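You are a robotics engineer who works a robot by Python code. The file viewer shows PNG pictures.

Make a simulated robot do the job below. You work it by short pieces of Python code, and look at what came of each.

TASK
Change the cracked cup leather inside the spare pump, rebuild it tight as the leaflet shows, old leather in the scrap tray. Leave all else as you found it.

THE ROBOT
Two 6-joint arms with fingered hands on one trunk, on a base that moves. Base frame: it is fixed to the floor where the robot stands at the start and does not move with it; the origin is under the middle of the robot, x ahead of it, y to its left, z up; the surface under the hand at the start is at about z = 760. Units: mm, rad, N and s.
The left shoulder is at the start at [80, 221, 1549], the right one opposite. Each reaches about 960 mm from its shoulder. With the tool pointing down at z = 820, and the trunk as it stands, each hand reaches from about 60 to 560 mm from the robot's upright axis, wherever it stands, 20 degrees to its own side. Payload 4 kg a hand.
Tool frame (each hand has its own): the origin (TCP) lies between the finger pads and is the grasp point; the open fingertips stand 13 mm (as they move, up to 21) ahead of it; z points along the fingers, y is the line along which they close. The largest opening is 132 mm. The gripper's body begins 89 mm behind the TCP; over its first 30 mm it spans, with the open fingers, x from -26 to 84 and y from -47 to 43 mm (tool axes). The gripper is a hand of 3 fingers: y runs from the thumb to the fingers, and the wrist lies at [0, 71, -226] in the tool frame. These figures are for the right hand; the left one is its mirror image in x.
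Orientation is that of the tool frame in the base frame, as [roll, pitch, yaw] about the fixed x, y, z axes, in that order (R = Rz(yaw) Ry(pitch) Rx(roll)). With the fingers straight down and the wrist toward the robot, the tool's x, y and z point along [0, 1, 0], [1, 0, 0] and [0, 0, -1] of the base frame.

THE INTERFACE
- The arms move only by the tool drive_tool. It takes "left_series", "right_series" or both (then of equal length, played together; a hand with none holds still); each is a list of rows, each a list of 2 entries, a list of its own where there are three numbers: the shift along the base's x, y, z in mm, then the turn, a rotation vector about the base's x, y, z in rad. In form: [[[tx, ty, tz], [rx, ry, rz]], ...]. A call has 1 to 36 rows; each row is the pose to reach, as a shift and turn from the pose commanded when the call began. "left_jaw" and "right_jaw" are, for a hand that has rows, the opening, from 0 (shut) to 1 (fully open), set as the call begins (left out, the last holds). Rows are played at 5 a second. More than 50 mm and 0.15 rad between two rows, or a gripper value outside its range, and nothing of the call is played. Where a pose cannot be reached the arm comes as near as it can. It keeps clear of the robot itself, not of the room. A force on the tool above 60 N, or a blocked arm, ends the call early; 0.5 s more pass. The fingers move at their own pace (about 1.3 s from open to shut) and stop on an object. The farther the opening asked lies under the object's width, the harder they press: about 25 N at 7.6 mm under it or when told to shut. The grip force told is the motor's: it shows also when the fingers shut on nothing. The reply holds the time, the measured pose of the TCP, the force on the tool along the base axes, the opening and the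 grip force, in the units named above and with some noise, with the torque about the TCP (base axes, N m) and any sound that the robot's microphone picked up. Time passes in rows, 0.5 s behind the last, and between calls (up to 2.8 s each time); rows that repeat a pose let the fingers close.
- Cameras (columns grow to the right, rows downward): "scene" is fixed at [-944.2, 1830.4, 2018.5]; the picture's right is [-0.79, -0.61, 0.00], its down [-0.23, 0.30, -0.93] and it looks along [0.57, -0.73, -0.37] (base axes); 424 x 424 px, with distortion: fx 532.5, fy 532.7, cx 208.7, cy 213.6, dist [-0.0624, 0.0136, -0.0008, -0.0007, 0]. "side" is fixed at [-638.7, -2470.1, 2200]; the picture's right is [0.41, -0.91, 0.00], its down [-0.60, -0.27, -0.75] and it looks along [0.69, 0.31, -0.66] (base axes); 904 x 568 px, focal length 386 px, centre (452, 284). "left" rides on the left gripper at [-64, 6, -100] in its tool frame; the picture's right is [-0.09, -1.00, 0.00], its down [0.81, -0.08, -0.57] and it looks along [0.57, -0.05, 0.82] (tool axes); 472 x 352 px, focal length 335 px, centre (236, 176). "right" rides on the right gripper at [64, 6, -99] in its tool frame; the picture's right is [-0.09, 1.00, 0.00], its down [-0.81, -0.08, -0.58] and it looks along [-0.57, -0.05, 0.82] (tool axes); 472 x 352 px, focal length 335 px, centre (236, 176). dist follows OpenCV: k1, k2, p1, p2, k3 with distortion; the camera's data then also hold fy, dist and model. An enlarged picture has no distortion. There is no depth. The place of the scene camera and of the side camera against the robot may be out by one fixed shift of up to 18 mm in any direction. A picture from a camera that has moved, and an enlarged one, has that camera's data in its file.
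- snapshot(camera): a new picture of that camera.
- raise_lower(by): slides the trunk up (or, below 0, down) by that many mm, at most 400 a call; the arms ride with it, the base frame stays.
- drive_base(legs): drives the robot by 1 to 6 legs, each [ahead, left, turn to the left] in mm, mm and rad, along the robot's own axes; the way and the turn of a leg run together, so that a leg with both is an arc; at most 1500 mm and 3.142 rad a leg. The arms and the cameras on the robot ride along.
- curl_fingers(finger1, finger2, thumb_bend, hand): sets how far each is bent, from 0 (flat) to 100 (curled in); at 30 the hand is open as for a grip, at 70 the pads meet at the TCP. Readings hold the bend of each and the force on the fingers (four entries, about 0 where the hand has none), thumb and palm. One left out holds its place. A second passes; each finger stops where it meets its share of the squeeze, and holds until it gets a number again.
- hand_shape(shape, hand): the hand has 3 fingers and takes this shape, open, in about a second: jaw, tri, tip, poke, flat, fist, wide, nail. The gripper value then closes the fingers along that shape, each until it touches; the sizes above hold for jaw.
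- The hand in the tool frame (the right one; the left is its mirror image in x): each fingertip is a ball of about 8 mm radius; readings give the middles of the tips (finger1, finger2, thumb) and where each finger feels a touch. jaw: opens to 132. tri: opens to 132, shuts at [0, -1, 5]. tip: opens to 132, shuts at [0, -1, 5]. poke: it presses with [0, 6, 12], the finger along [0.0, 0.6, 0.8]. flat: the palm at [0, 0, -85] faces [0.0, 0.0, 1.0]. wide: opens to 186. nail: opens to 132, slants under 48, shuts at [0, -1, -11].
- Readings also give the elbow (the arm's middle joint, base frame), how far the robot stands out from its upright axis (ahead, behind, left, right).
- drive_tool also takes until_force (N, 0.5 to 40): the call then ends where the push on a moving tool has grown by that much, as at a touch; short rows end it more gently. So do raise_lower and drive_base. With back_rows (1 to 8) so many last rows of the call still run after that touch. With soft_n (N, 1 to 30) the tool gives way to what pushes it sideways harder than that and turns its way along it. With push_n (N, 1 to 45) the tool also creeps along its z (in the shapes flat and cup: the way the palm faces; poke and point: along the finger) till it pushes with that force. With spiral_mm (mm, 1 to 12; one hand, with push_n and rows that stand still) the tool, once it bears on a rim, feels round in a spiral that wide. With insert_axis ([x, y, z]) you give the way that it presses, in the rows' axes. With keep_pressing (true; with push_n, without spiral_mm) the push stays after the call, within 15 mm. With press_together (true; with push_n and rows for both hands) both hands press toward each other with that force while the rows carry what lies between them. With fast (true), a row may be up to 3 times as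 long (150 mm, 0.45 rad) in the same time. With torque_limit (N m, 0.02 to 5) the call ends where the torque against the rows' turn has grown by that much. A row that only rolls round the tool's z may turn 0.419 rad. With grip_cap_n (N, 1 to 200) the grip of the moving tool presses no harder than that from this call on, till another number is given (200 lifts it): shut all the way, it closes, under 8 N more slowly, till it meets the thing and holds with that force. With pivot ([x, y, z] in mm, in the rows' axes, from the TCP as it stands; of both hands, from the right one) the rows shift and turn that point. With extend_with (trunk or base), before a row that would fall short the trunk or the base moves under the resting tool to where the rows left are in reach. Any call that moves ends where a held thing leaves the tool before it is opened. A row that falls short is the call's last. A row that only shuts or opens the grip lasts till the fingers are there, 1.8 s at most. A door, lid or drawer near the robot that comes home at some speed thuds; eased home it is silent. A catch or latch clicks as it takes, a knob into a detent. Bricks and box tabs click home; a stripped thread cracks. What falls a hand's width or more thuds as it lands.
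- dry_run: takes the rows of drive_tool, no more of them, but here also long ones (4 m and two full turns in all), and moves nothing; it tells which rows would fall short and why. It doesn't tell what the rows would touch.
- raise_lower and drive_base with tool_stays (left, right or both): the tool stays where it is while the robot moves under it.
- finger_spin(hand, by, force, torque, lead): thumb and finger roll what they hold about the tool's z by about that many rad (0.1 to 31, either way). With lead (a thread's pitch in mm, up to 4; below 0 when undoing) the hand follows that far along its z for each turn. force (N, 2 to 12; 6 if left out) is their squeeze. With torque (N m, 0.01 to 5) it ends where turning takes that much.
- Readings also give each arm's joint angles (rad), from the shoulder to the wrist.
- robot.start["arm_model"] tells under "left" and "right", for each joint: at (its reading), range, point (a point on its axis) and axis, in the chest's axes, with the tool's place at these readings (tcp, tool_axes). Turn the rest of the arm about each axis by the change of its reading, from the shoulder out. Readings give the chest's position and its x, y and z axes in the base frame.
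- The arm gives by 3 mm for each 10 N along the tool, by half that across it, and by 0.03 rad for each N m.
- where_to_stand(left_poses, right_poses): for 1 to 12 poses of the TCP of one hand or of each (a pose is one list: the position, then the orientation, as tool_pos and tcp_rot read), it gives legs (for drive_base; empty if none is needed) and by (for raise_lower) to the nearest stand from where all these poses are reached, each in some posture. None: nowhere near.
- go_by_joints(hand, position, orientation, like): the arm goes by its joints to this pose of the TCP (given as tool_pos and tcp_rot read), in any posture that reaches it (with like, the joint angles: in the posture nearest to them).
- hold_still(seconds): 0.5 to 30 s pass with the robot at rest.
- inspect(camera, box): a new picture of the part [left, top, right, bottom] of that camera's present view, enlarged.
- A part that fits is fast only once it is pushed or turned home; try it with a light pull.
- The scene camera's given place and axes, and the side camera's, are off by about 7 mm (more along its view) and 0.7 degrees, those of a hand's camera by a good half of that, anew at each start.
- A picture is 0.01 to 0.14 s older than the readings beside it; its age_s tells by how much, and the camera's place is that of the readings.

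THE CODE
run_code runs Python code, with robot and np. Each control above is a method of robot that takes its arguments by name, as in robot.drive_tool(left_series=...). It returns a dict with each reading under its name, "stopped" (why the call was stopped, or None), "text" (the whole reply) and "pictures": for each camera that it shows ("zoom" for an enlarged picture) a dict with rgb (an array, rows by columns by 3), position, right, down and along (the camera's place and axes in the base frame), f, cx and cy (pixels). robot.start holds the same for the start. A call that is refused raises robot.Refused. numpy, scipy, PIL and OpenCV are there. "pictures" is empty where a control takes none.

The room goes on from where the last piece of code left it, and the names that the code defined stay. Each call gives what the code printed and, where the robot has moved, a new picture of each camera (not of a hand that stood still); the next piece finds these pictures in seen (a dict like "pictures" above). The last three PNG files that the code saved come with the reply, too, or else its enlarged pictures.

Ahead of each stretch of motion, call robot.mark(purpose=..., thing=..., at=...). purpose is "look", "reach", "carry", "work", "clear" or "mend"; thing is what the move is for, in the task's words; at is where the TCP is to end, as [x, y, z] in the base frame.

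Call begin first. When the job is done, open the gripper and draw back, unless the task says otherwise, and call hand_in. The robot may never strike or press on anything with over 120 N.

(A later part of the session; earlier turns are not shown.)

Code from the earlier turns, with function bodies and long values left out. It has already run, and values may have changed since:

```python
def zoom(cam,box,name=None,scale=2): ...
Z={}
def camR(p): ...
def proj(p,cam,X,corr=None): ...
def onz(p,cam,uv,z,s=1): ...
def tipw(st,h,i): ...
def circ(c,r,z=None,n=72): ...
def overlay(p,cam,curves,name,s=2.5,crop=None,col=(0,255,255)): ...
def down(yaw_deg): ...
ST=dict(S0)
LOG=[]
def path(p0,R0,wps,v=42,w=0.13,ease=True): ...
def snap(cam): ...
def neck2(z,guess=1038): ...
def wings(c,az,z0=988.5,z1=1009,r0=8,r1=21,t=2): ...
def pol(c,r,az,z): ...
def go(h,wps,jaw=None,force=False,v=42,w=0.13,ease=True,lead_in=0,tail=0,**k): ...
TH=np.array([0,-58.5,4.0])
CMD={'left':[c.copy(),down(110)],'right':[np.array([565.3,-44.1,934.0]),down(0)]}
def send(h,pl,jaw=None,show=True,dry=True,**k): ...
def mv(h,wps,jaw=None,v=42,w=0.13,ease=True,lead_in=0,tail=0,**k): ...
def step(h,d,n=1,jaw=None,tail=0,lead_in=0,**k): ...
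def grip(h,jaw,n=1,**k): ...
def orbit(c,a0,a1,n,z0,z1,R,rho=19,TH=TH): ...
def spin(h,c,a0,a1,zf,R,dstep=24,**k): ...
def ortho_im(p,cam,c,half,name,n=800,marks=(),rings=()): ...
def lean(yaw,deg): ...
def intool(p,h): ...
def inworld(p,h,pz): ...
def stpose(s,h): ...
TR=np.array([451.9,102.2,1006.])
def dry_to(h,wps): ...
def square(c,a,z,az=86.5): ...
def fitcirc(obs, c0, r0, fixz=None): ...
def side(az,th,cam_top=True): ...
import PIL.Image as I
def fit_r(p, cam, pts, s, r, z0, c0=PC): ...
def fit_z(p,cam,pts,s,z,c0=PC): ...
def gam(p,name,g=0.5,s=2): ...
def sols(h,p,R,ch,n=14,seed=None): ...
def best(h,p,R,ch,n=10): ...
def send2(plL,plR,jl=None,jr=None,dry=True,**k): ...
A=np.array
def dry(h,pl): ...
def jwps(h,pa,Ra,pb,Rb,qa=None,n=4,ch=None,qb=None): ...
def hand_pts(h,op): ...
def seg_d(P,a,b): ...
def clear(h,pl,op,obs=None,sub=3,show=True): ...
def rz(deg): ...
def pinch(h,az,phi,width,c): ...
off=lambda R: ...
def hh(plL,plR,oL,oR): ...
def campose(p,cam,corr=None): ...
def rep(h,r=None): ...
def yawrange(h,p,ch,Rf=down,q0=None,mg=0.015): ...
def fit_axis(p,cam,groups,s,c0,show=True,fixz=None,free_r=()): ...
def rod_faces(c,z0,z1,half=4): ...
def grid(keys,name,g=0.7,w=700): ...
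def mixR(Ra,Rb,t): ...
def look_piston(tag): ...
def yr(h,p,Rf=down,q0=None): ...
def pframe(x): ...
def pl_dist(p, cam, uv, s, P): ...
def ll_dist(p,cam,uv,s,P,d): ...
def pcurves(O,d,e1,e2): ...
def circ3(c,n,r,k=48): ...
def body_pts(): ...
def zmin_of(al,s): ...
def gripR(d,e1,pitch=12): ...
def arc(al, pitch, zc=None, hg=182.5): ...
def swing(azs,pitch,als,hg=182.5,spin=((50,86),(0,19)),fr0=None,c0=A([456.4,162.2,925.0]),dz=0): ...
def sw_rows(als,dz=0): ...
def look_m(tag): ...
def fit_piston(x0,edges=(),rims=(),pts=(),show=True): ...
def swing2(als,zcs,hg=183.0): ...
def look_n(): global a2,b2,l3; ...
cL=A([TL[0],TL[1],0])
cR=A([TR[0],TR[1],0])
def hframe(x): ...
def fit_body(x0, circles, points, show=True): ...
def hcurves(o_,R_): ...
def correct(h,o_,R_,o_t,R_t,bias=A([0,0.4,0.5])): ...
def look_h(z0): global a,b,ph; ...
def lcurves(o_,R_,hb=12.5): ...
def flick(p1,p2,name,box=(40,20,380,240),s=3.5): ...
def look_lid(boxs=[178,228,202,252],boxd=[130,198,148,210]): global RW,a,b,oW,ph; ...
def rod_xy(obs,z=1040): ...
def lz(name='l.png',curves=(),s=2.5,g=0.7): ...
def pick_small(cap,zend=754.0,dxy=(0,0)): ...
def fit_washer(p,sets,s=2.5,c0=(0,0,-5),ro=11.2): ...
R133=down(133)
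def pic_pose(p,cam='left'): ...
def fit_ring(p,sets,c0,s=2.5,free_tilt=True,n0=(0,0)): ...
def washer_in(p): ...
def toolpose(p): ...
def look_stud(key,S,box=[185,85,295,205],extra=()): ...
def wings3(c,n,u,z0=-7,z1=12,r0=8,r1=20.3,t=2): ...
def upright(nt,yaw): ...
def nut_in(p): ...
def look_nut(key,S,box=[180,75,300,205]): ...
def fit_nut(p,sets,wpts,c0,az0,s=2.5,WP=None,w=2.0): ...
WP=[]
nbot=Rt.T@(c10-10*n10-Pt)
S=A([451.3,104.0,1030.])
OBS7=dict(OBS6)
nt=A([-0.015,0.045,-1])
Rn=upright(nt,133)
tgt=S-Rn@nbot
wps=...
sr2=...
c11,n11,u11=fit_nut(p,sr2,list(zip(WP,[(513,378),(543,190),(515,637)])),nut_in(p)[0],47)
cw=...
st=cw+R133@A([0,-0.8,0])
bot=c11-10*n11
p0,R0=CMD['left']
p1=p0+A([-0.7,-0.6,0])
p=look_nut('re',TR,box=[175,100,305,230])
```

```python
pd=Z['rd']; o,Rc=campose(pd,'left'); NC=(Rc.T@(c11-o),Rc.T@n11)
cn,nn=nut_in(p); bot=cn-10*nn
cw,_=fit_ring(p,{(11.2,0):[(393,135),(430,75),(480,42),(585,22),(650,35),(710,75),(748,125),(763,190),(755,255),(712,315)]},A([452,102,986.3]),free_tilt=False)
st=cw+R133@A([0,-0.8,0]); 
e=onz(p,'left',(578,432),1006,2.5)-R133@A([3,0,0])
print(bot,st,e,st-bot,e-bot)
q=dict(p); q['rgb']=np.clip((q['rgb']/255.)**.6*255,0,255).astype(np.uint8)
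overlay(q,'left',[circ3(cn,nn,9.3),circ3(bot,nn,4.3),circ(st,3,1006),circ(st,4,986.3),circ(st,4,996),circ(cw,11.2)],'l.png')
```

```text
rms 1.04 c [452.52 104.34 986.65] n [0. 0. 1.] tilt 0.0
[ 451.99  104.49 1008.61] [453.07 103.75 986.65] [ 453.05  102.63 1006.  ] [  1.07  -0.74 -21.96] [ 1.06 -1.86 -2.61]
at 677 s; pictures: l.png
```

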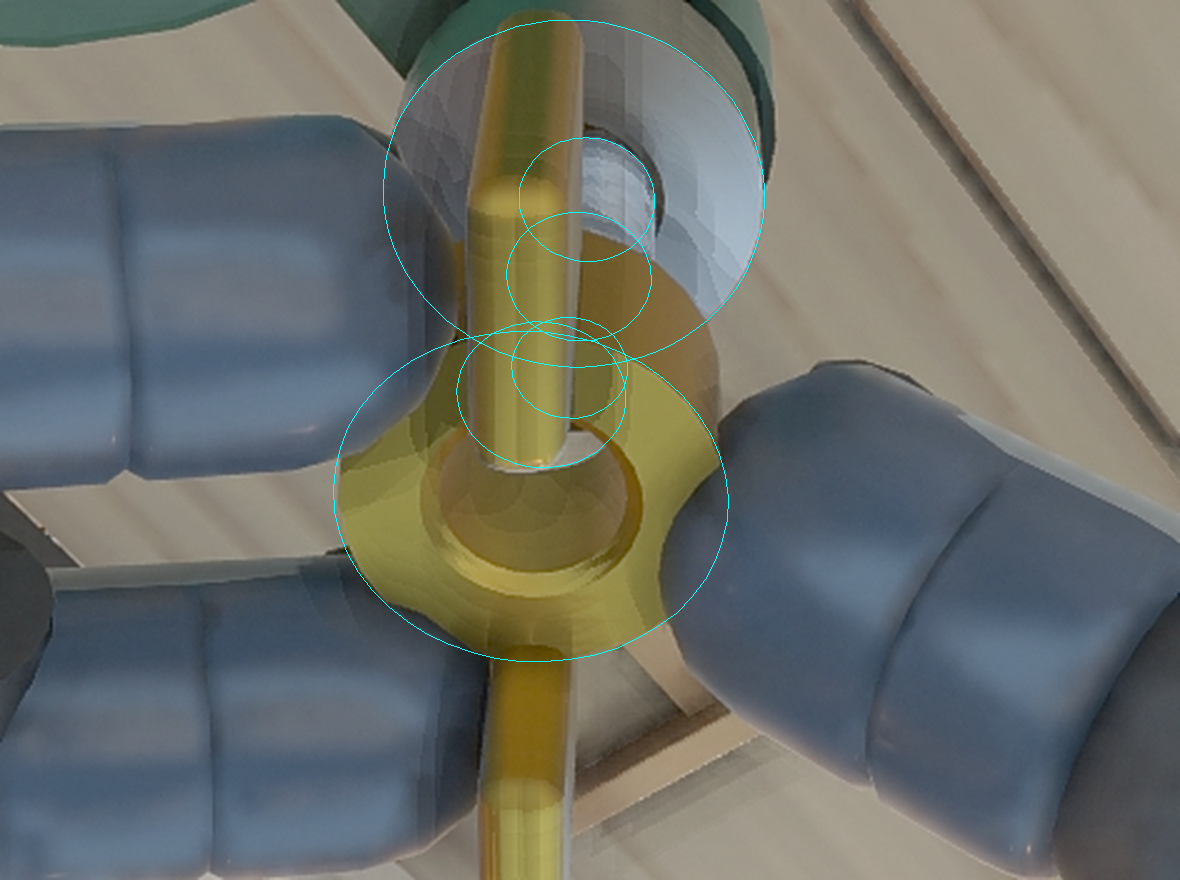

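```python
p0,R0=CMD['left']; p1=p0+A([0.9,-1.2,0])
zs=[1006,1004,1002,999,996,993,990,988,986.5]
r=send('left',[(A([p1[0],p1[1],z]),R0) for z in zs],until_force=4.0); rep('left')
Z['rg']=zoom('left',[175,100,305,230]); gam(Z['rg'],'l.png',0.7,2.5)
```

```text
t=679.2 p=[452.1  99.7 990.8] cmd=[451.67  99.83 990.87] yaw=133.1 dR=[ 0.35 -0.07  0.03] F=[1.0, 1.0, -0.7] Fm=None T=[-0.02, 0.0, -0.03] w=8.7 ff=[6.1, 1.4, 0.0, 0.1, 6.2, 0.0] STOP stopped in row 9 (left hand): the force on the tool changed by as much 
{'bend': [71.0, 74.0, 55.0], 'finger forces': [6.1, 1.4, 0.0, 0.1, 6.2, 0.0], 'fingertips': [[-12.4, 14.1, -11.4], [12.8, 11.0, -10.7], [0.4, -12.6, -11.9]], 'touch': [[-7.4, 9.9, -6.7], [7.7, 4.5, -12.2], [-3.0, -5.9, -11.6]], 'gripper_force': 7.5}
at 679 s; pictures: scene, left, side, l.png
```

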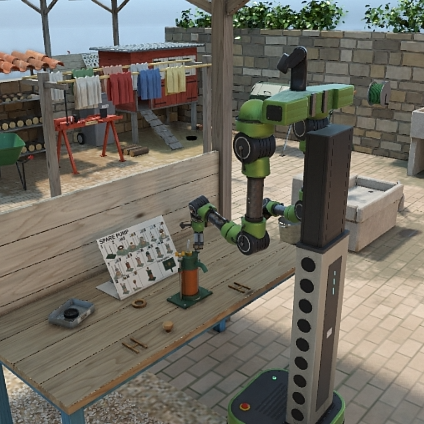

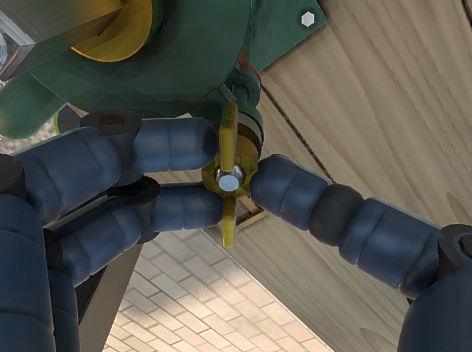

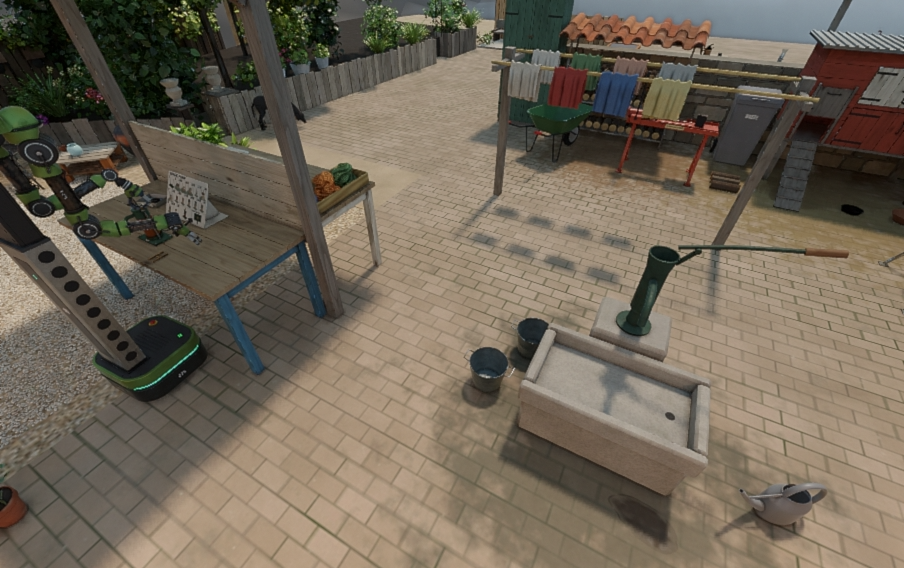

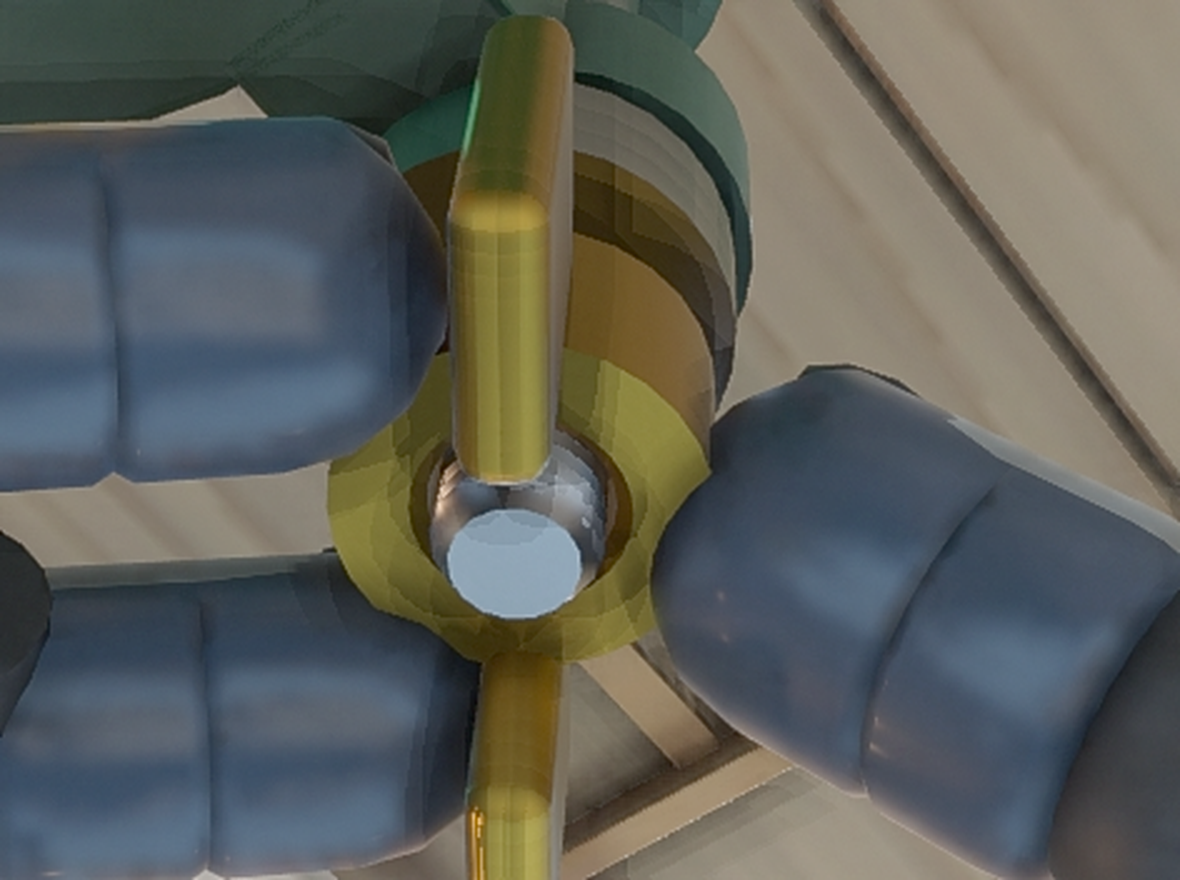

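```python
print(LOG[76]['left_fingertips'],LOG[76]['left_tcp_rot'],cR,cL,TH)
for i in range(44,56): 
    l=LOG[i]; print(i,l['t'],l.get('left_tool_pos'),l.get('left_grip_width'),l.get('left_finger forces'),l.get('left_contact_force'),l.get('stopped'))
R140=down(140); cRn=A([451.8,102.6,0])
a0=-35; zt=1008.5
P0=pol(cRn,19,a0,zt)-R140@TH; print(P0)
pl=orbit(cRn,a0,a0-360,15,zt,zt-6,R140); clear('left',pl,100,OBS7)
p0,R0=CMD['left']
pl=path(p0+A([0,0,42]),R0,[((P0[0],P0[1],1036),R140),(P0,R140)],v=30); clear('left',pl,100,OBS7); clear('left',pl,50,OBS7)
for a,b in pl: print(a)
```

```text
[[-12.3, 57.9, 4.9], [12.0, 58.5, 4.3], [-0.1, -60.5, 3.8]] [-3.137, 0.002, -2.27] [451.9 102.2   0. ] [458.9 217.8   0. ] [  0.  -58.5   4. ]
44 188.0 [454.1, 161.2, 1075.1] 50.1 [0.0, 0.1, 0.0, 0.0, 0.0, 0.0] [-1.0, 0.1, 0.0] None
45 190.6 [454.6, 159.6, 1074.6] 36.1 [7.4, 6.8, 0.0, 0.1, 14.1, 0.1] [0.2, -5.3, -1.1] None
46 194.2 [453.5, 161.2, 1076.8] 50.2 [0.0, 0.1, 0.0, 0.0, 0.1, 0.0] [1.0, 0.1, -0.8] None
47 196.8 [454.4, 158.4, 1075.9] 37.3 [7.9, 5.4, 0.0, 0.0, 14.2, 0.1] [2.6, -1.9, -0.2] None
48 199.6 [454.3, 161.8, 1075.1] 50.0 [0.1, 0.0, 0.1, 0.1, 0.0, 0.1] [-0.3, 0.9, 0.0] None
49 202.2 [455.7, 161.3, 1076.6] 37.7 [7.6, 8.2, 0.0, 0.1, 16.5, 0.0] [0.7, -0.9, -1.1] None
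50 203.8 [455.5, 160.1, 1104.4] 37.8 [9.0, 7.9, 0.1, 0.0, 16.1, 0.1] [-0.1, -0.5, -0.6] None
51 207.1 [349.5, 429.2, 806.6] 37.6 [8.8, 7.2, 0.0, 0.0, 15.1, 0.0] [0.7, 0.2, -0.4] None
52 209.3 [348.2, 430.2, 790.9] 37.0 [7.5, 6.8, 0.0, 0.2, 13.4, 0.1] [-0.8, -0.7, 0.3] stopped in row 8 (left hand): the force on the tool changed by as much as was asked; the commanded pose now lies on the row's line, as far along as the tool got
53 213.3 [456.9, 286.6, 1033.1] 99.8 [0.1, 0.1, 0.0, 0.1, 0.0, 0.0] [0.0, 0.0, -0.6] None
54 215.1 [452.7, 285.3, 1007.1] 99.8 [0.0, 0.0, 0.0, 0.1, 0.0, 0.0] [-0.3, -0.2, 0.5] None
55 216.0 [450.8, 288.5, 1007.2] 99.8 [0.0, 0.0, 0.1, 0.1, 0.8, 0.1] [1.2, -0.7, 0.7] None
[ 422.55  129.31 1012.5 ]
{'TL': (61.6, 12), 'TR': (4.4, 14), 'rod': (21.7, 9), 'spout': (32.2, 13), 'spout2': (32.4, 14), 'head': (26.1, 9), 'nutL': (44.1, 12)} zmin 990.5
{'TL': (67.3, 1), 'TR': (5.2, 4), 'rod': (24.6, 0), 'spout': (38.5, 4), 'spout2': (38.6, 4), 'head': (48.5, 4), 'nutL': (46.0, 1)} zmin 996.5
{'TL': (65.9, 4), 'TR': (-5.0, 4), 'rod': (17.3, 0), 'spout': (36.5, 4), 'spout2': (46.2, 4), 'head': (36.3, 4), 'nutL': (45.5, 4)} zmin 996.5
[ 447.63  103.92 1033.61]
[ 435.48  116.22 1035.24]
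[ 422.55  129.31 1035.66]
[ 422.55  129.31 1018.29]
[ 422.55  129.31 1012.5 ]
at 679 s; pictures: none, as the robot has not moved
```

```python
robot.mark(purpose='clear',thing='right wing nut',at=[450,102,1033])
r=grip('left',27,n=2)
assert ST['left_grip_width']>22 and max(ST['left_finger forces'])<1.0, 'not released'
Z['rh']=zoom('left',[175,100,305,230])
p0,R0=CMD['left']
r=mv('left',[(p0+A([0,0.5,42]),R0)],v=25)
robot.mark(purpose='reach',thing='right wing nut',at=P0.round().tolist())
pl=path(*CMD['left'],[((P0[0],P0[1],1035),R140)],v=14)+[(P0+A([0,0,z]),R140) for z in (18,9,3,0)]
r=send('left',pl,100); rep('left')
Z['s0']=p=zoom('left',[330,110,472,250]); gam(p,'l.png',0.7,2.5)
Z['s0s']=zoom('scene',[178,232,208,262]); gam(Z['s0s'],'s.png',0.8,2)
```

```text
t=680.6 p=[451.7  99.5 991.1] cmd=[451.67  99.83 990.87] yaw=133.1 dR=[ 0.55 -0.12  0.09] F=[-0.3, -0.5, -1.0] Fm=[0.25, 0.13, 0.09] T=[0.02, 0.01, 0.0] w=26.5 ff=[0.0, 0.1, 0.0, 0.1, 0.0, 0.1]  
t=682.0 p=[ 450.9   99.5 1033.6] cmd=[ 451.67  100.33 1032.87] yaw=133.1 dR=[ 0.47 -0.19  0.09] F=[-1.1, -0.3, 0.4] Fm=None T=[0.0, 0.03, 0.02] w=26.4 ff=[0.0, 0.0, 0.1, 0.0, 0.0, 0.0]  
t=684.1 p=[ 423.4  128.2 1012.8] cmd=[ 422.55  129.31 1012.5 ] yaw=140.1 dR=[ 0.35 -0.03  0.11] F=[0.3, 0.0, -0.6] Fm=None T=[0.03, 0.0, 0.02] w=99.7 ff=[0.1, 0.0, 0.0, 0.1, 0.1, 0.0]  
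{'bend': [40.0, 40.0, 40.0], 'finger forces': [0.1, 0.0, 0.0, 0.1, 0.1, 0.0], 'fingertips': [[-11.4, 58.6, 5.0], [12.7, 58.2, 4.7], [0.0, -58.6, 3.9]], 'touch': [[-7.4, 9.9, -6.7], [7.7, 4.5, -12.2], [-3.0, -5.9, -11.6]], 'gripper_force': 0.0}
at 684 s; pictures: scene, left, side, l.png, s.png
```

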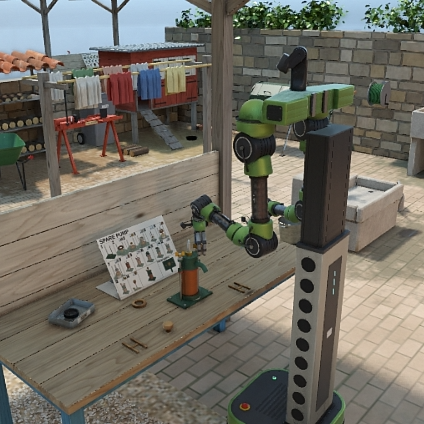

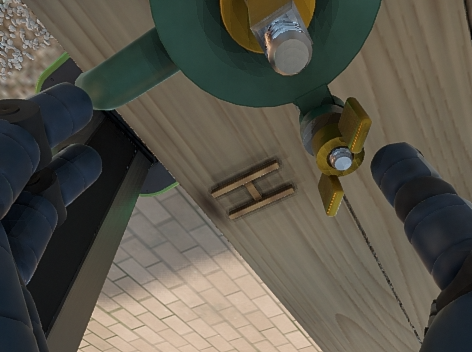

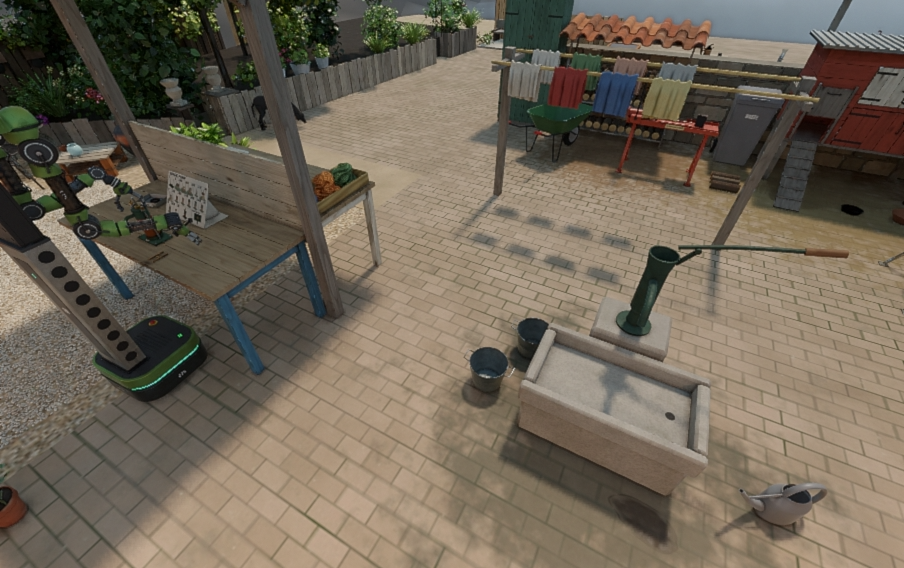

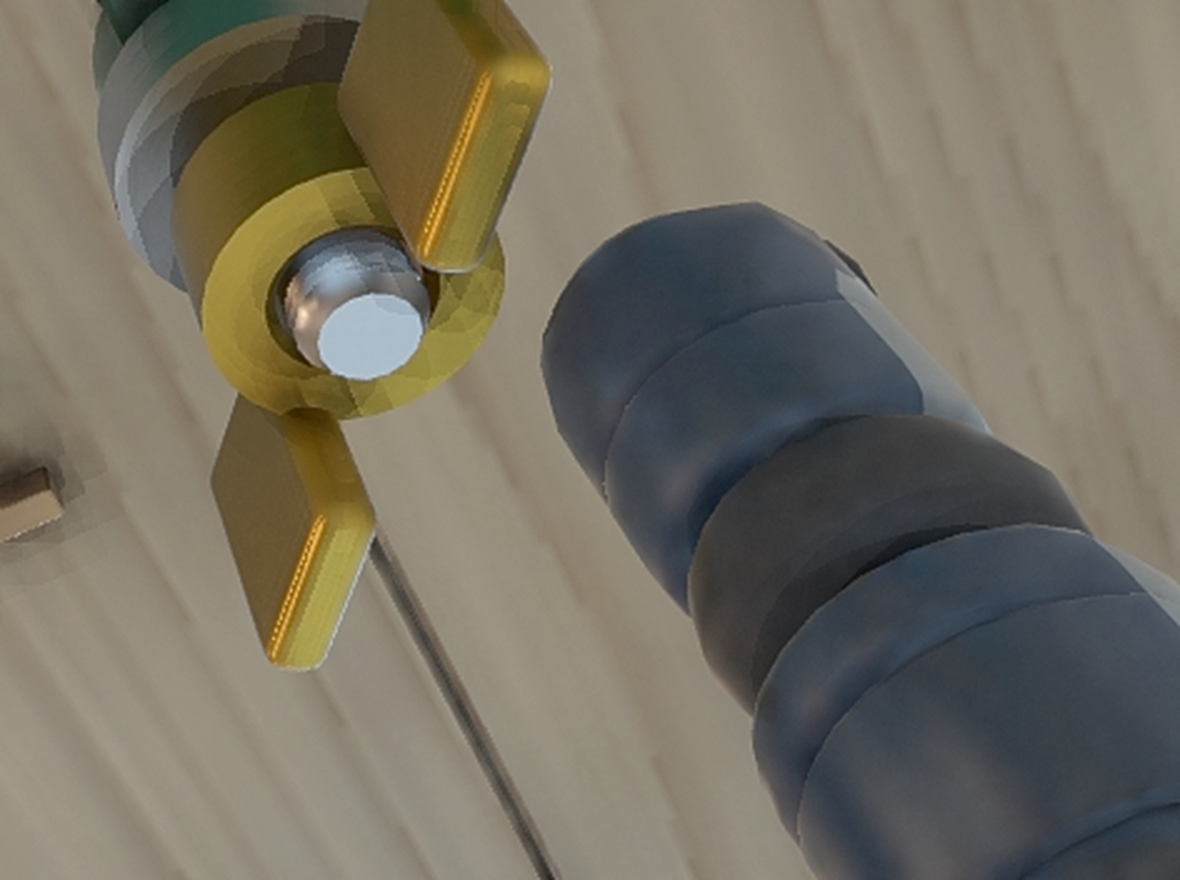

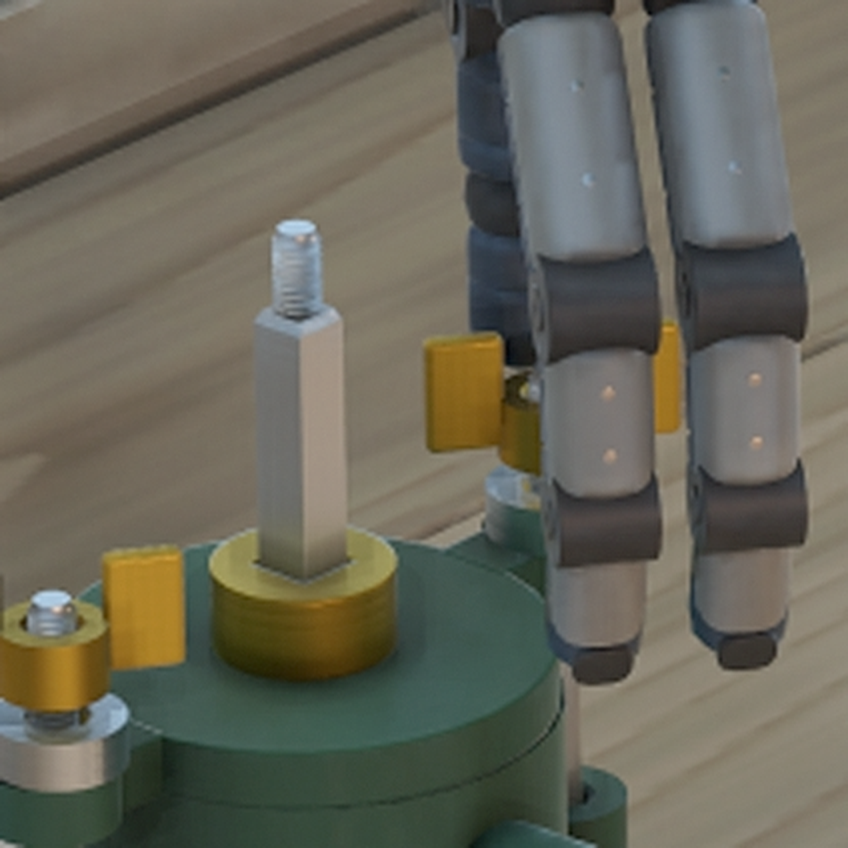

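```python
robot.mark(purpose='work',thing='right wing nut',at=P0.round().tolist())
zfR=lambda a: 1008.5-max(0,(-105-a))/360*1.25
r=spin('left',cRn,-35,-395-360,zfR,R140,until_force=7.0)
Z['s1']=p=zoom('left',[290,80,432,220]); gam(p,'l.png',0.7,2.5)
Z['s1s']=zoom('scene',[178,232,208,262]); gam(Z['s1s'],'s.png',0.8,2)
def thumb_az(c):
    t=tipw(ST,'left',2); d=t[:2]-A(c)[:2]; return np.degrees(np.arctan2(d[1],d[0])).round(1),np.linalg.norm(d).round(1),t[2].round(1)
print(thumb_az(cRn))
```

```text
t=694.1 p=[ 421.1  128.3 1011.9] cmd=[ 422.55  129.31 1010.24] yaw=140.3 dR=[ 0.36 -0.11  0.28] F=[0.5, 1.1, 1.1] Fm=None T=[0.02, -0.02, 0.1] w=101.3 ff=[0.1, 0.1, 0.0, 0.1, 1.9, 0.0]  
(np.float64(-39.5), np.float64(21.0), np.float64(1007.7))
at 694 s; pictures: scene, side, l.png, s.png
```

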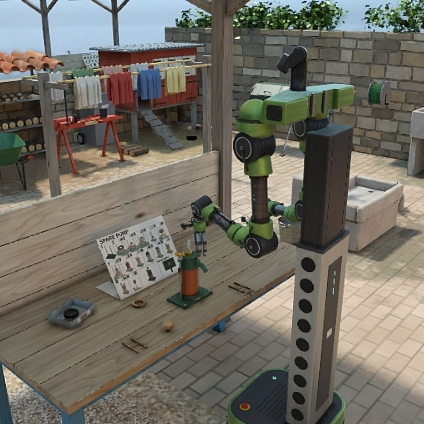

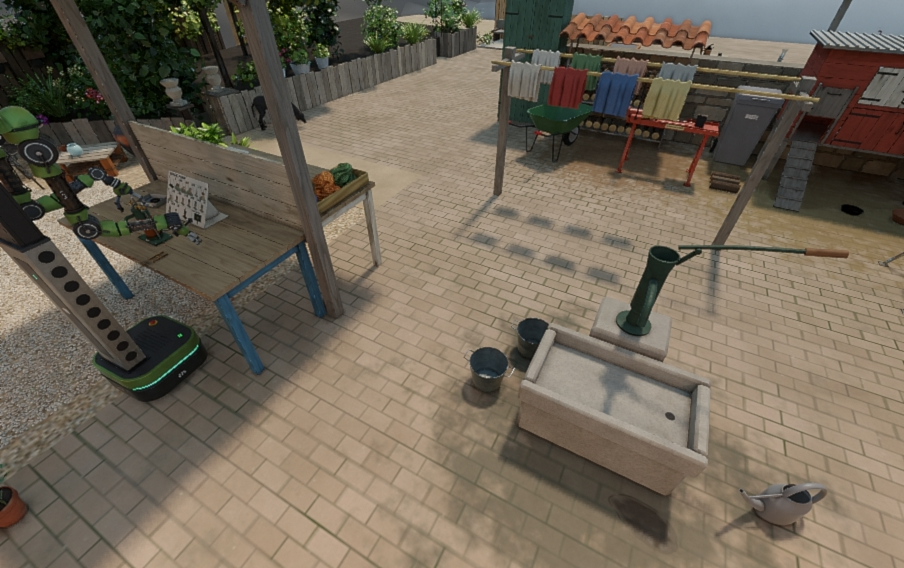

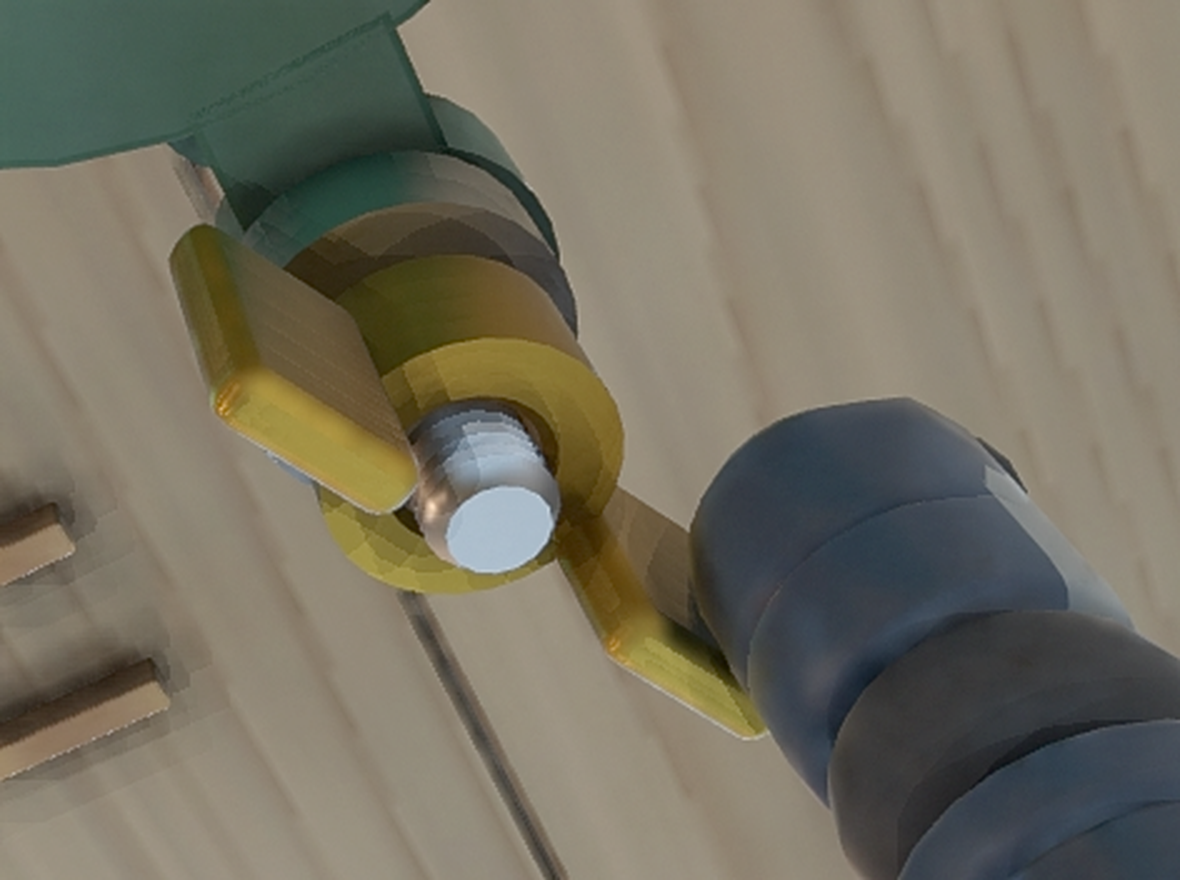

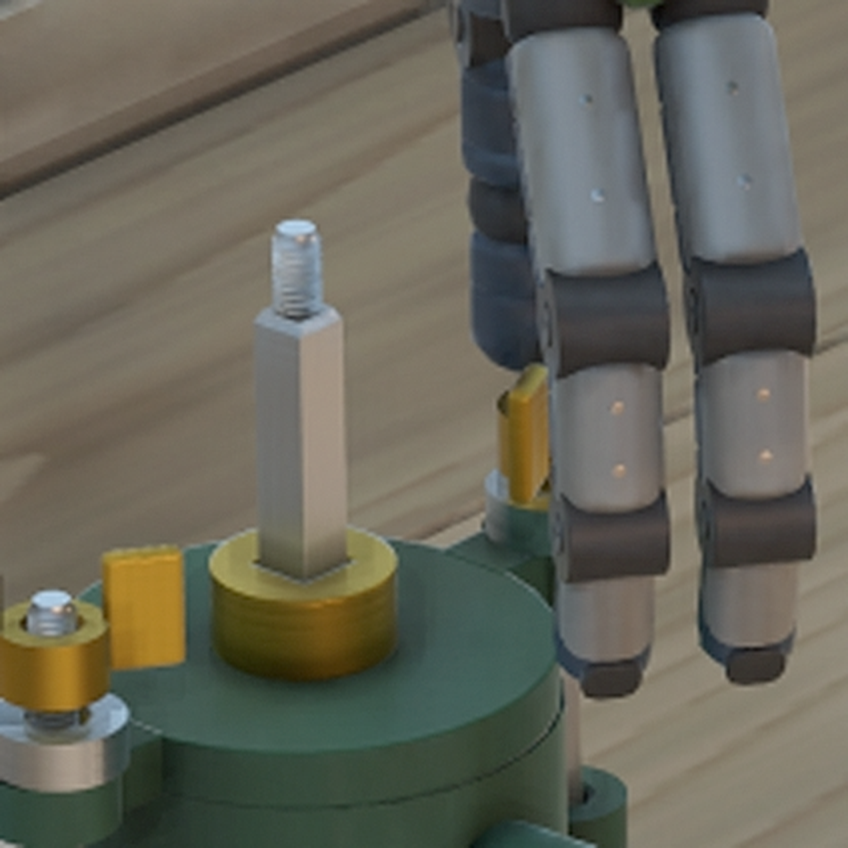

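```python
zf2=lambda a: 1006.2-(-755-a)/864*3.7
r=spin('left',cRn,-755,-755-864,zf2,R140,until_force=6.0); print(r['stopped'])
print(thumb_az(cRn)); rep('left')
def see_nut(key,c):
    pp=snap('left'); u,v=proj(pp,'left',A([c[0],c[1],998.])); b=[int(np.clip(u-65,0,342)),int(np.clip(v-65,0,222))]; 
    Z[key]=p=zoom('left',[b[0],b[1],b[0]+130,b[1]+130]); gam(p,'l.png',0.7,2.5)
    Z[key+'s']=zoom('scene',[176,234,208,266]); gam(Z[key+'s'],'s.png',0.8,2); return p
p=see_nut('s2',cRn)
```

```text
t=706.1 p=[ 388.9  135.5 1007.5] cmd=[ 387.99  139.87 1006.5 ] yaw=139.8 dR=[ 0.41  0.22 -0.18] F=[1.4, -4.5, 0.8] Fm=None T=[-0.05, -0.02, -0.21] w=100.9 ff=[0.0, 0.0, 0.0, 0.0, 4.1, 0.0]  
None
(np.float64(-161.2), np.float64(17.9), np.float64(1002.6))
{'bend': [40.0, 40.0, 39.0], 'finger forces': [0.0, 0.0, 0.0, 0.0, 4.1, 0.0], 'fingertips': [[-11.4, 58.6, 5.0], [12.7, 58.2, 4.7], [-0.1, -60.1, 4.4]], 'touch': [None, None, [-6.5, -55.6, 1.8]], 'gripper_force': 0.0}
at 706 s; pictures: scene, left, side, l.png, s.png
```

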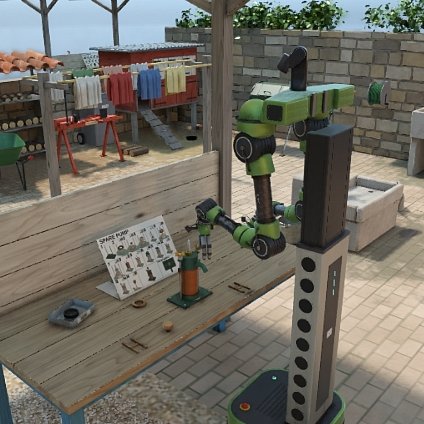

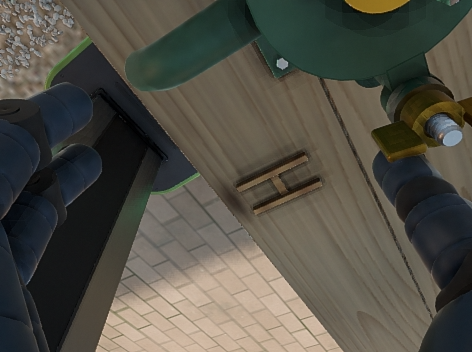

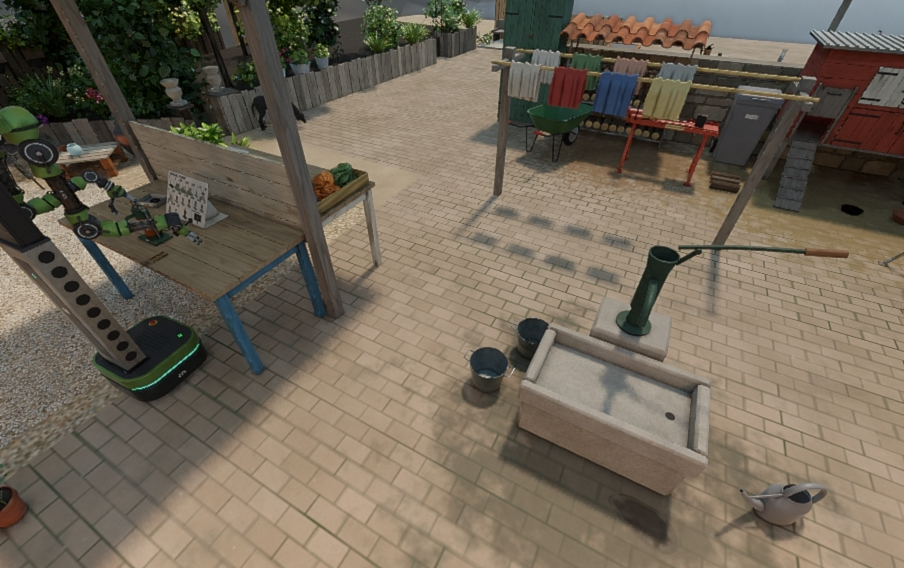

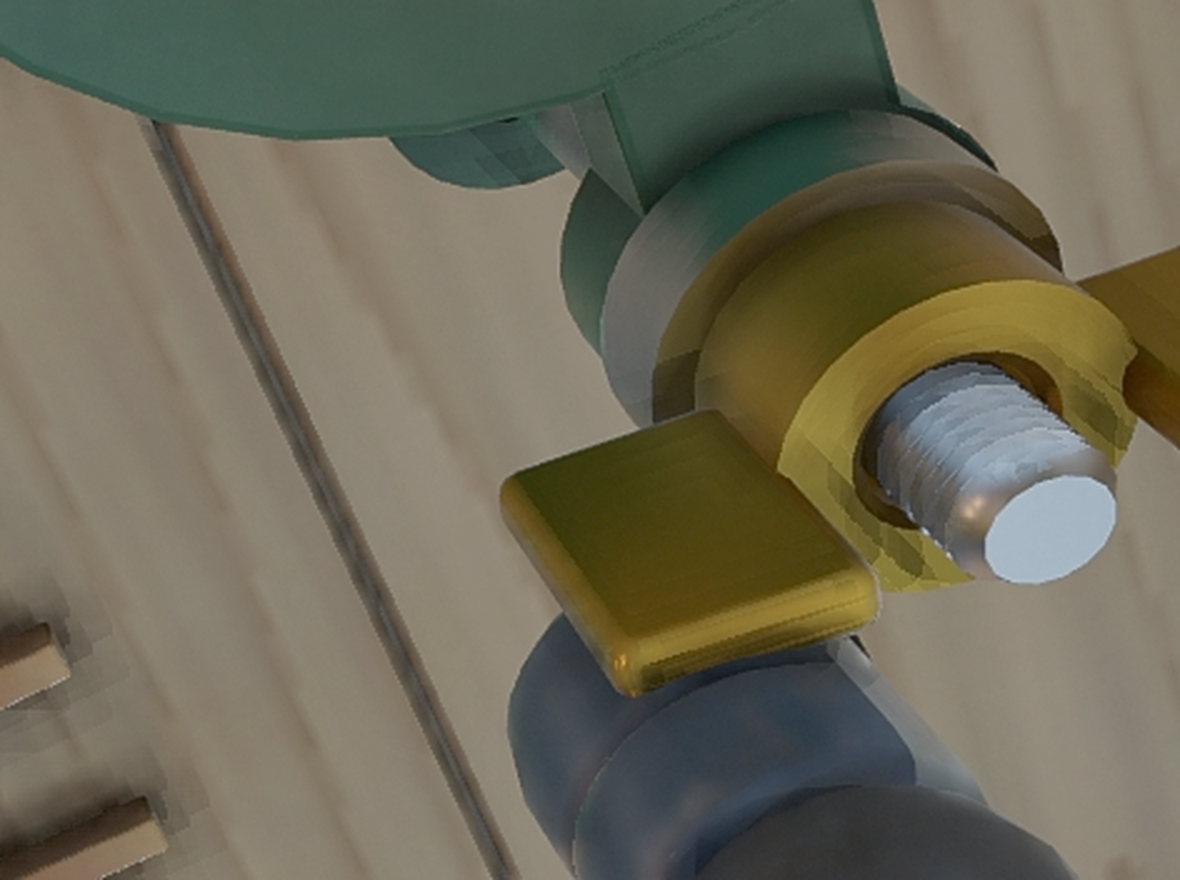

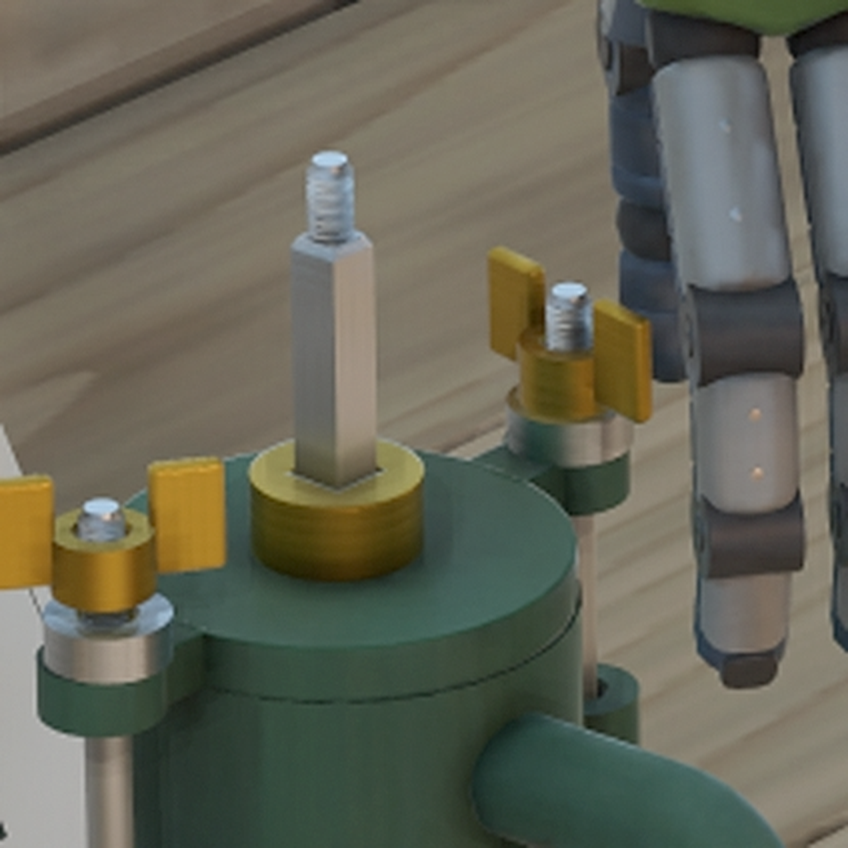

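```python
def cmd_az(c,R):
    t=CMD['left'][0]+R@TH; d=t[:2]-A(c)[:2]; return np.degrees(np.arctan2(d[1],d[0]))
a=cmd_az(cRn,R140); print(a)
r=spin('left',cRn,a,a-120,lambda a:1002.3,R140,dstep=6,until_force=4.0); print(r['stopped'])
print(thumb_az(cRn),cmd_az(cRn,R140)); rep('left')
p=see_nut('s3',cRn)
```

```text
-178.99999999999994
t=708.7 p=[ 390.3  150.9 1007.2] cmd=[ 391.04  152.38 1006.29] yaw=139.7 dR=[ 0.19  0.41 -0.35] F=[-1.5, -0.7, -0.5] Fm=None T=[0.01, 0.01, -0.12] w=100.0 ff=[0.1, 0.0, 0.0, 0.0, 1.4, 0.1] STOP stopped in row 10 (left hand): the force on the tool changed by as muc 
stopped in row 10 (left hand): the force on the tool changed by as much as was asked; the commanded pose now lies on the row's line, as far along as the tool got
(np.float64(146.0), np.float64(19.9), np.float64(1003.6)) 142.64253210466188
{'bend': [40.0, 40.0, 40.0], 'finger forces': [0.1, 0.0, 0.0, 0.0, 1.4, 0.1], 'fingertips': [[-11.4, 58.6, 5.0], [12.7, 58.2, 4.7], [-0.8, -58.4, 3.2]], 'touch': [None, None, [-7.9, -60.7, 1.5]], 'gripper_force': 0.1}
at 709 s; pictures: scene, left, side, l.png, s.png
```

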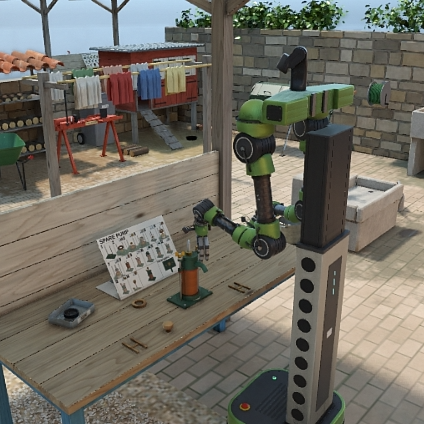

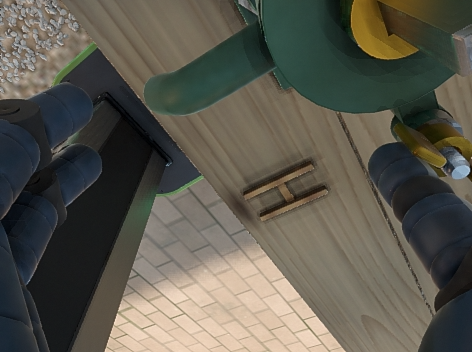

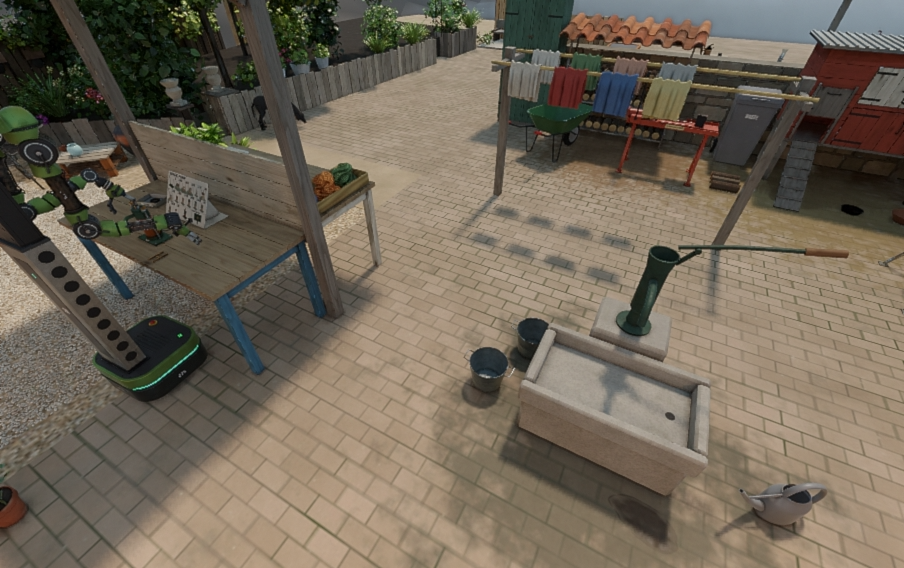

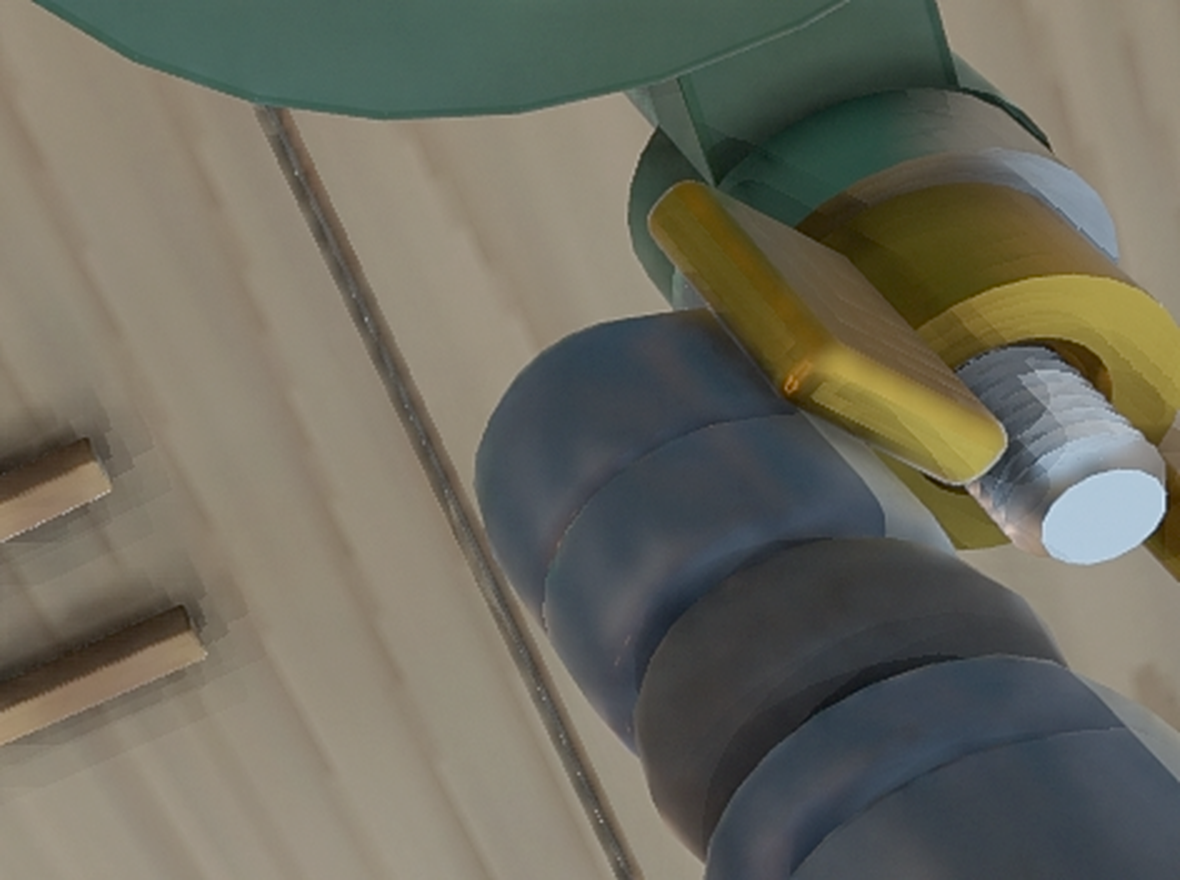

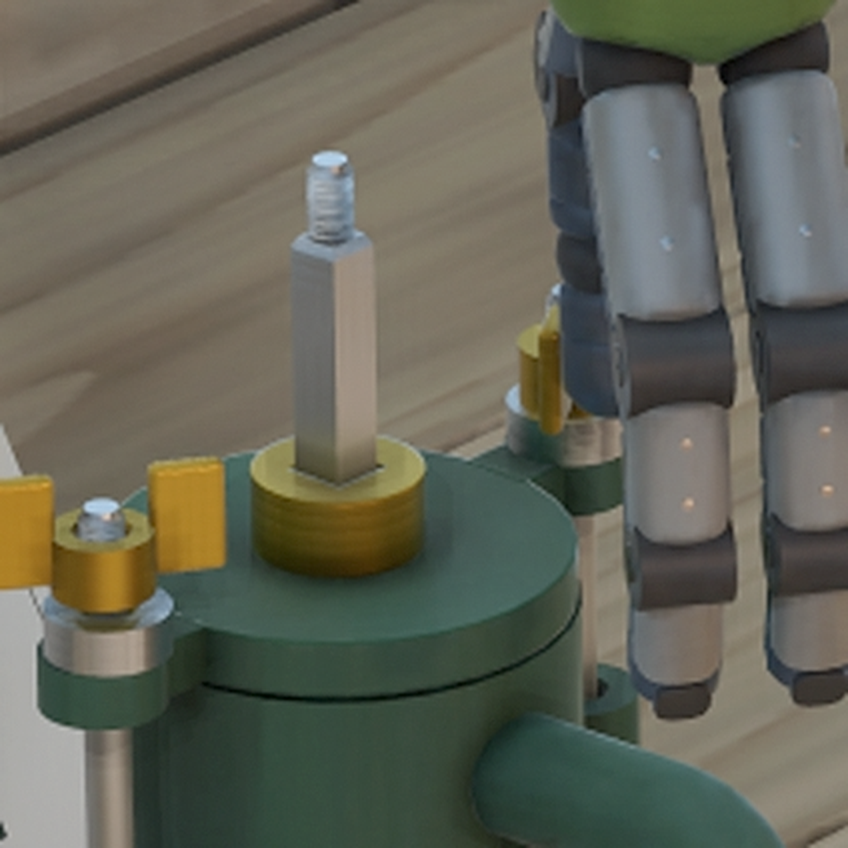

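```python
def warp_to(src,dst):
    import cv2
    K=lambda p:A([[p['f'],0,p['cx']],[0,p['f'],p['cy']],[0,0,1.]])
    H=K(dst)@camR(dst).T@camR(src)@np.linalg.inv(K(src))
    return cv2.warpPerspective(np.asarray(src['rgb']),H,(dst['rgb'].shape[1],dst['rgb'].shape[0]),flags=cv2.INTER_CUBIC)
for k in ['sc_pump','k0','k1','k7','n0','n1','n1s']: print(k,Z[k]['position'],round(Z[k]['f']))
ims=[warp_to(Z[k],Z['s3s']) for k in ['k7','n0']]+[Z['s2s']['rgb'],Z['s3s']['rgb']]
W=np.vstack([np.hstack(ims[:2]),np.hstack(ims[2:])]); I.fromarray(W.astype(np.uint8)).resize((1500,1500),I.LANCZOS).save('g.png')
```

```text
sc_pump [-944.2 1830.4 2018.5] 2885
k0 [-944.2 1830.4 2018.5] 5632
k1 [-944.2 1830.4 2018.5] 5632
k7 [-944.2 1830.4 2018.5] 5585
n0 [-944.2 1830.4 2018.5] 6259
n1 [-944.2 1830.4 2018.5] 3468
n1s [ -638.7 -2470.1  2200. ] 3652
at 709 s; pictures: g.png
```

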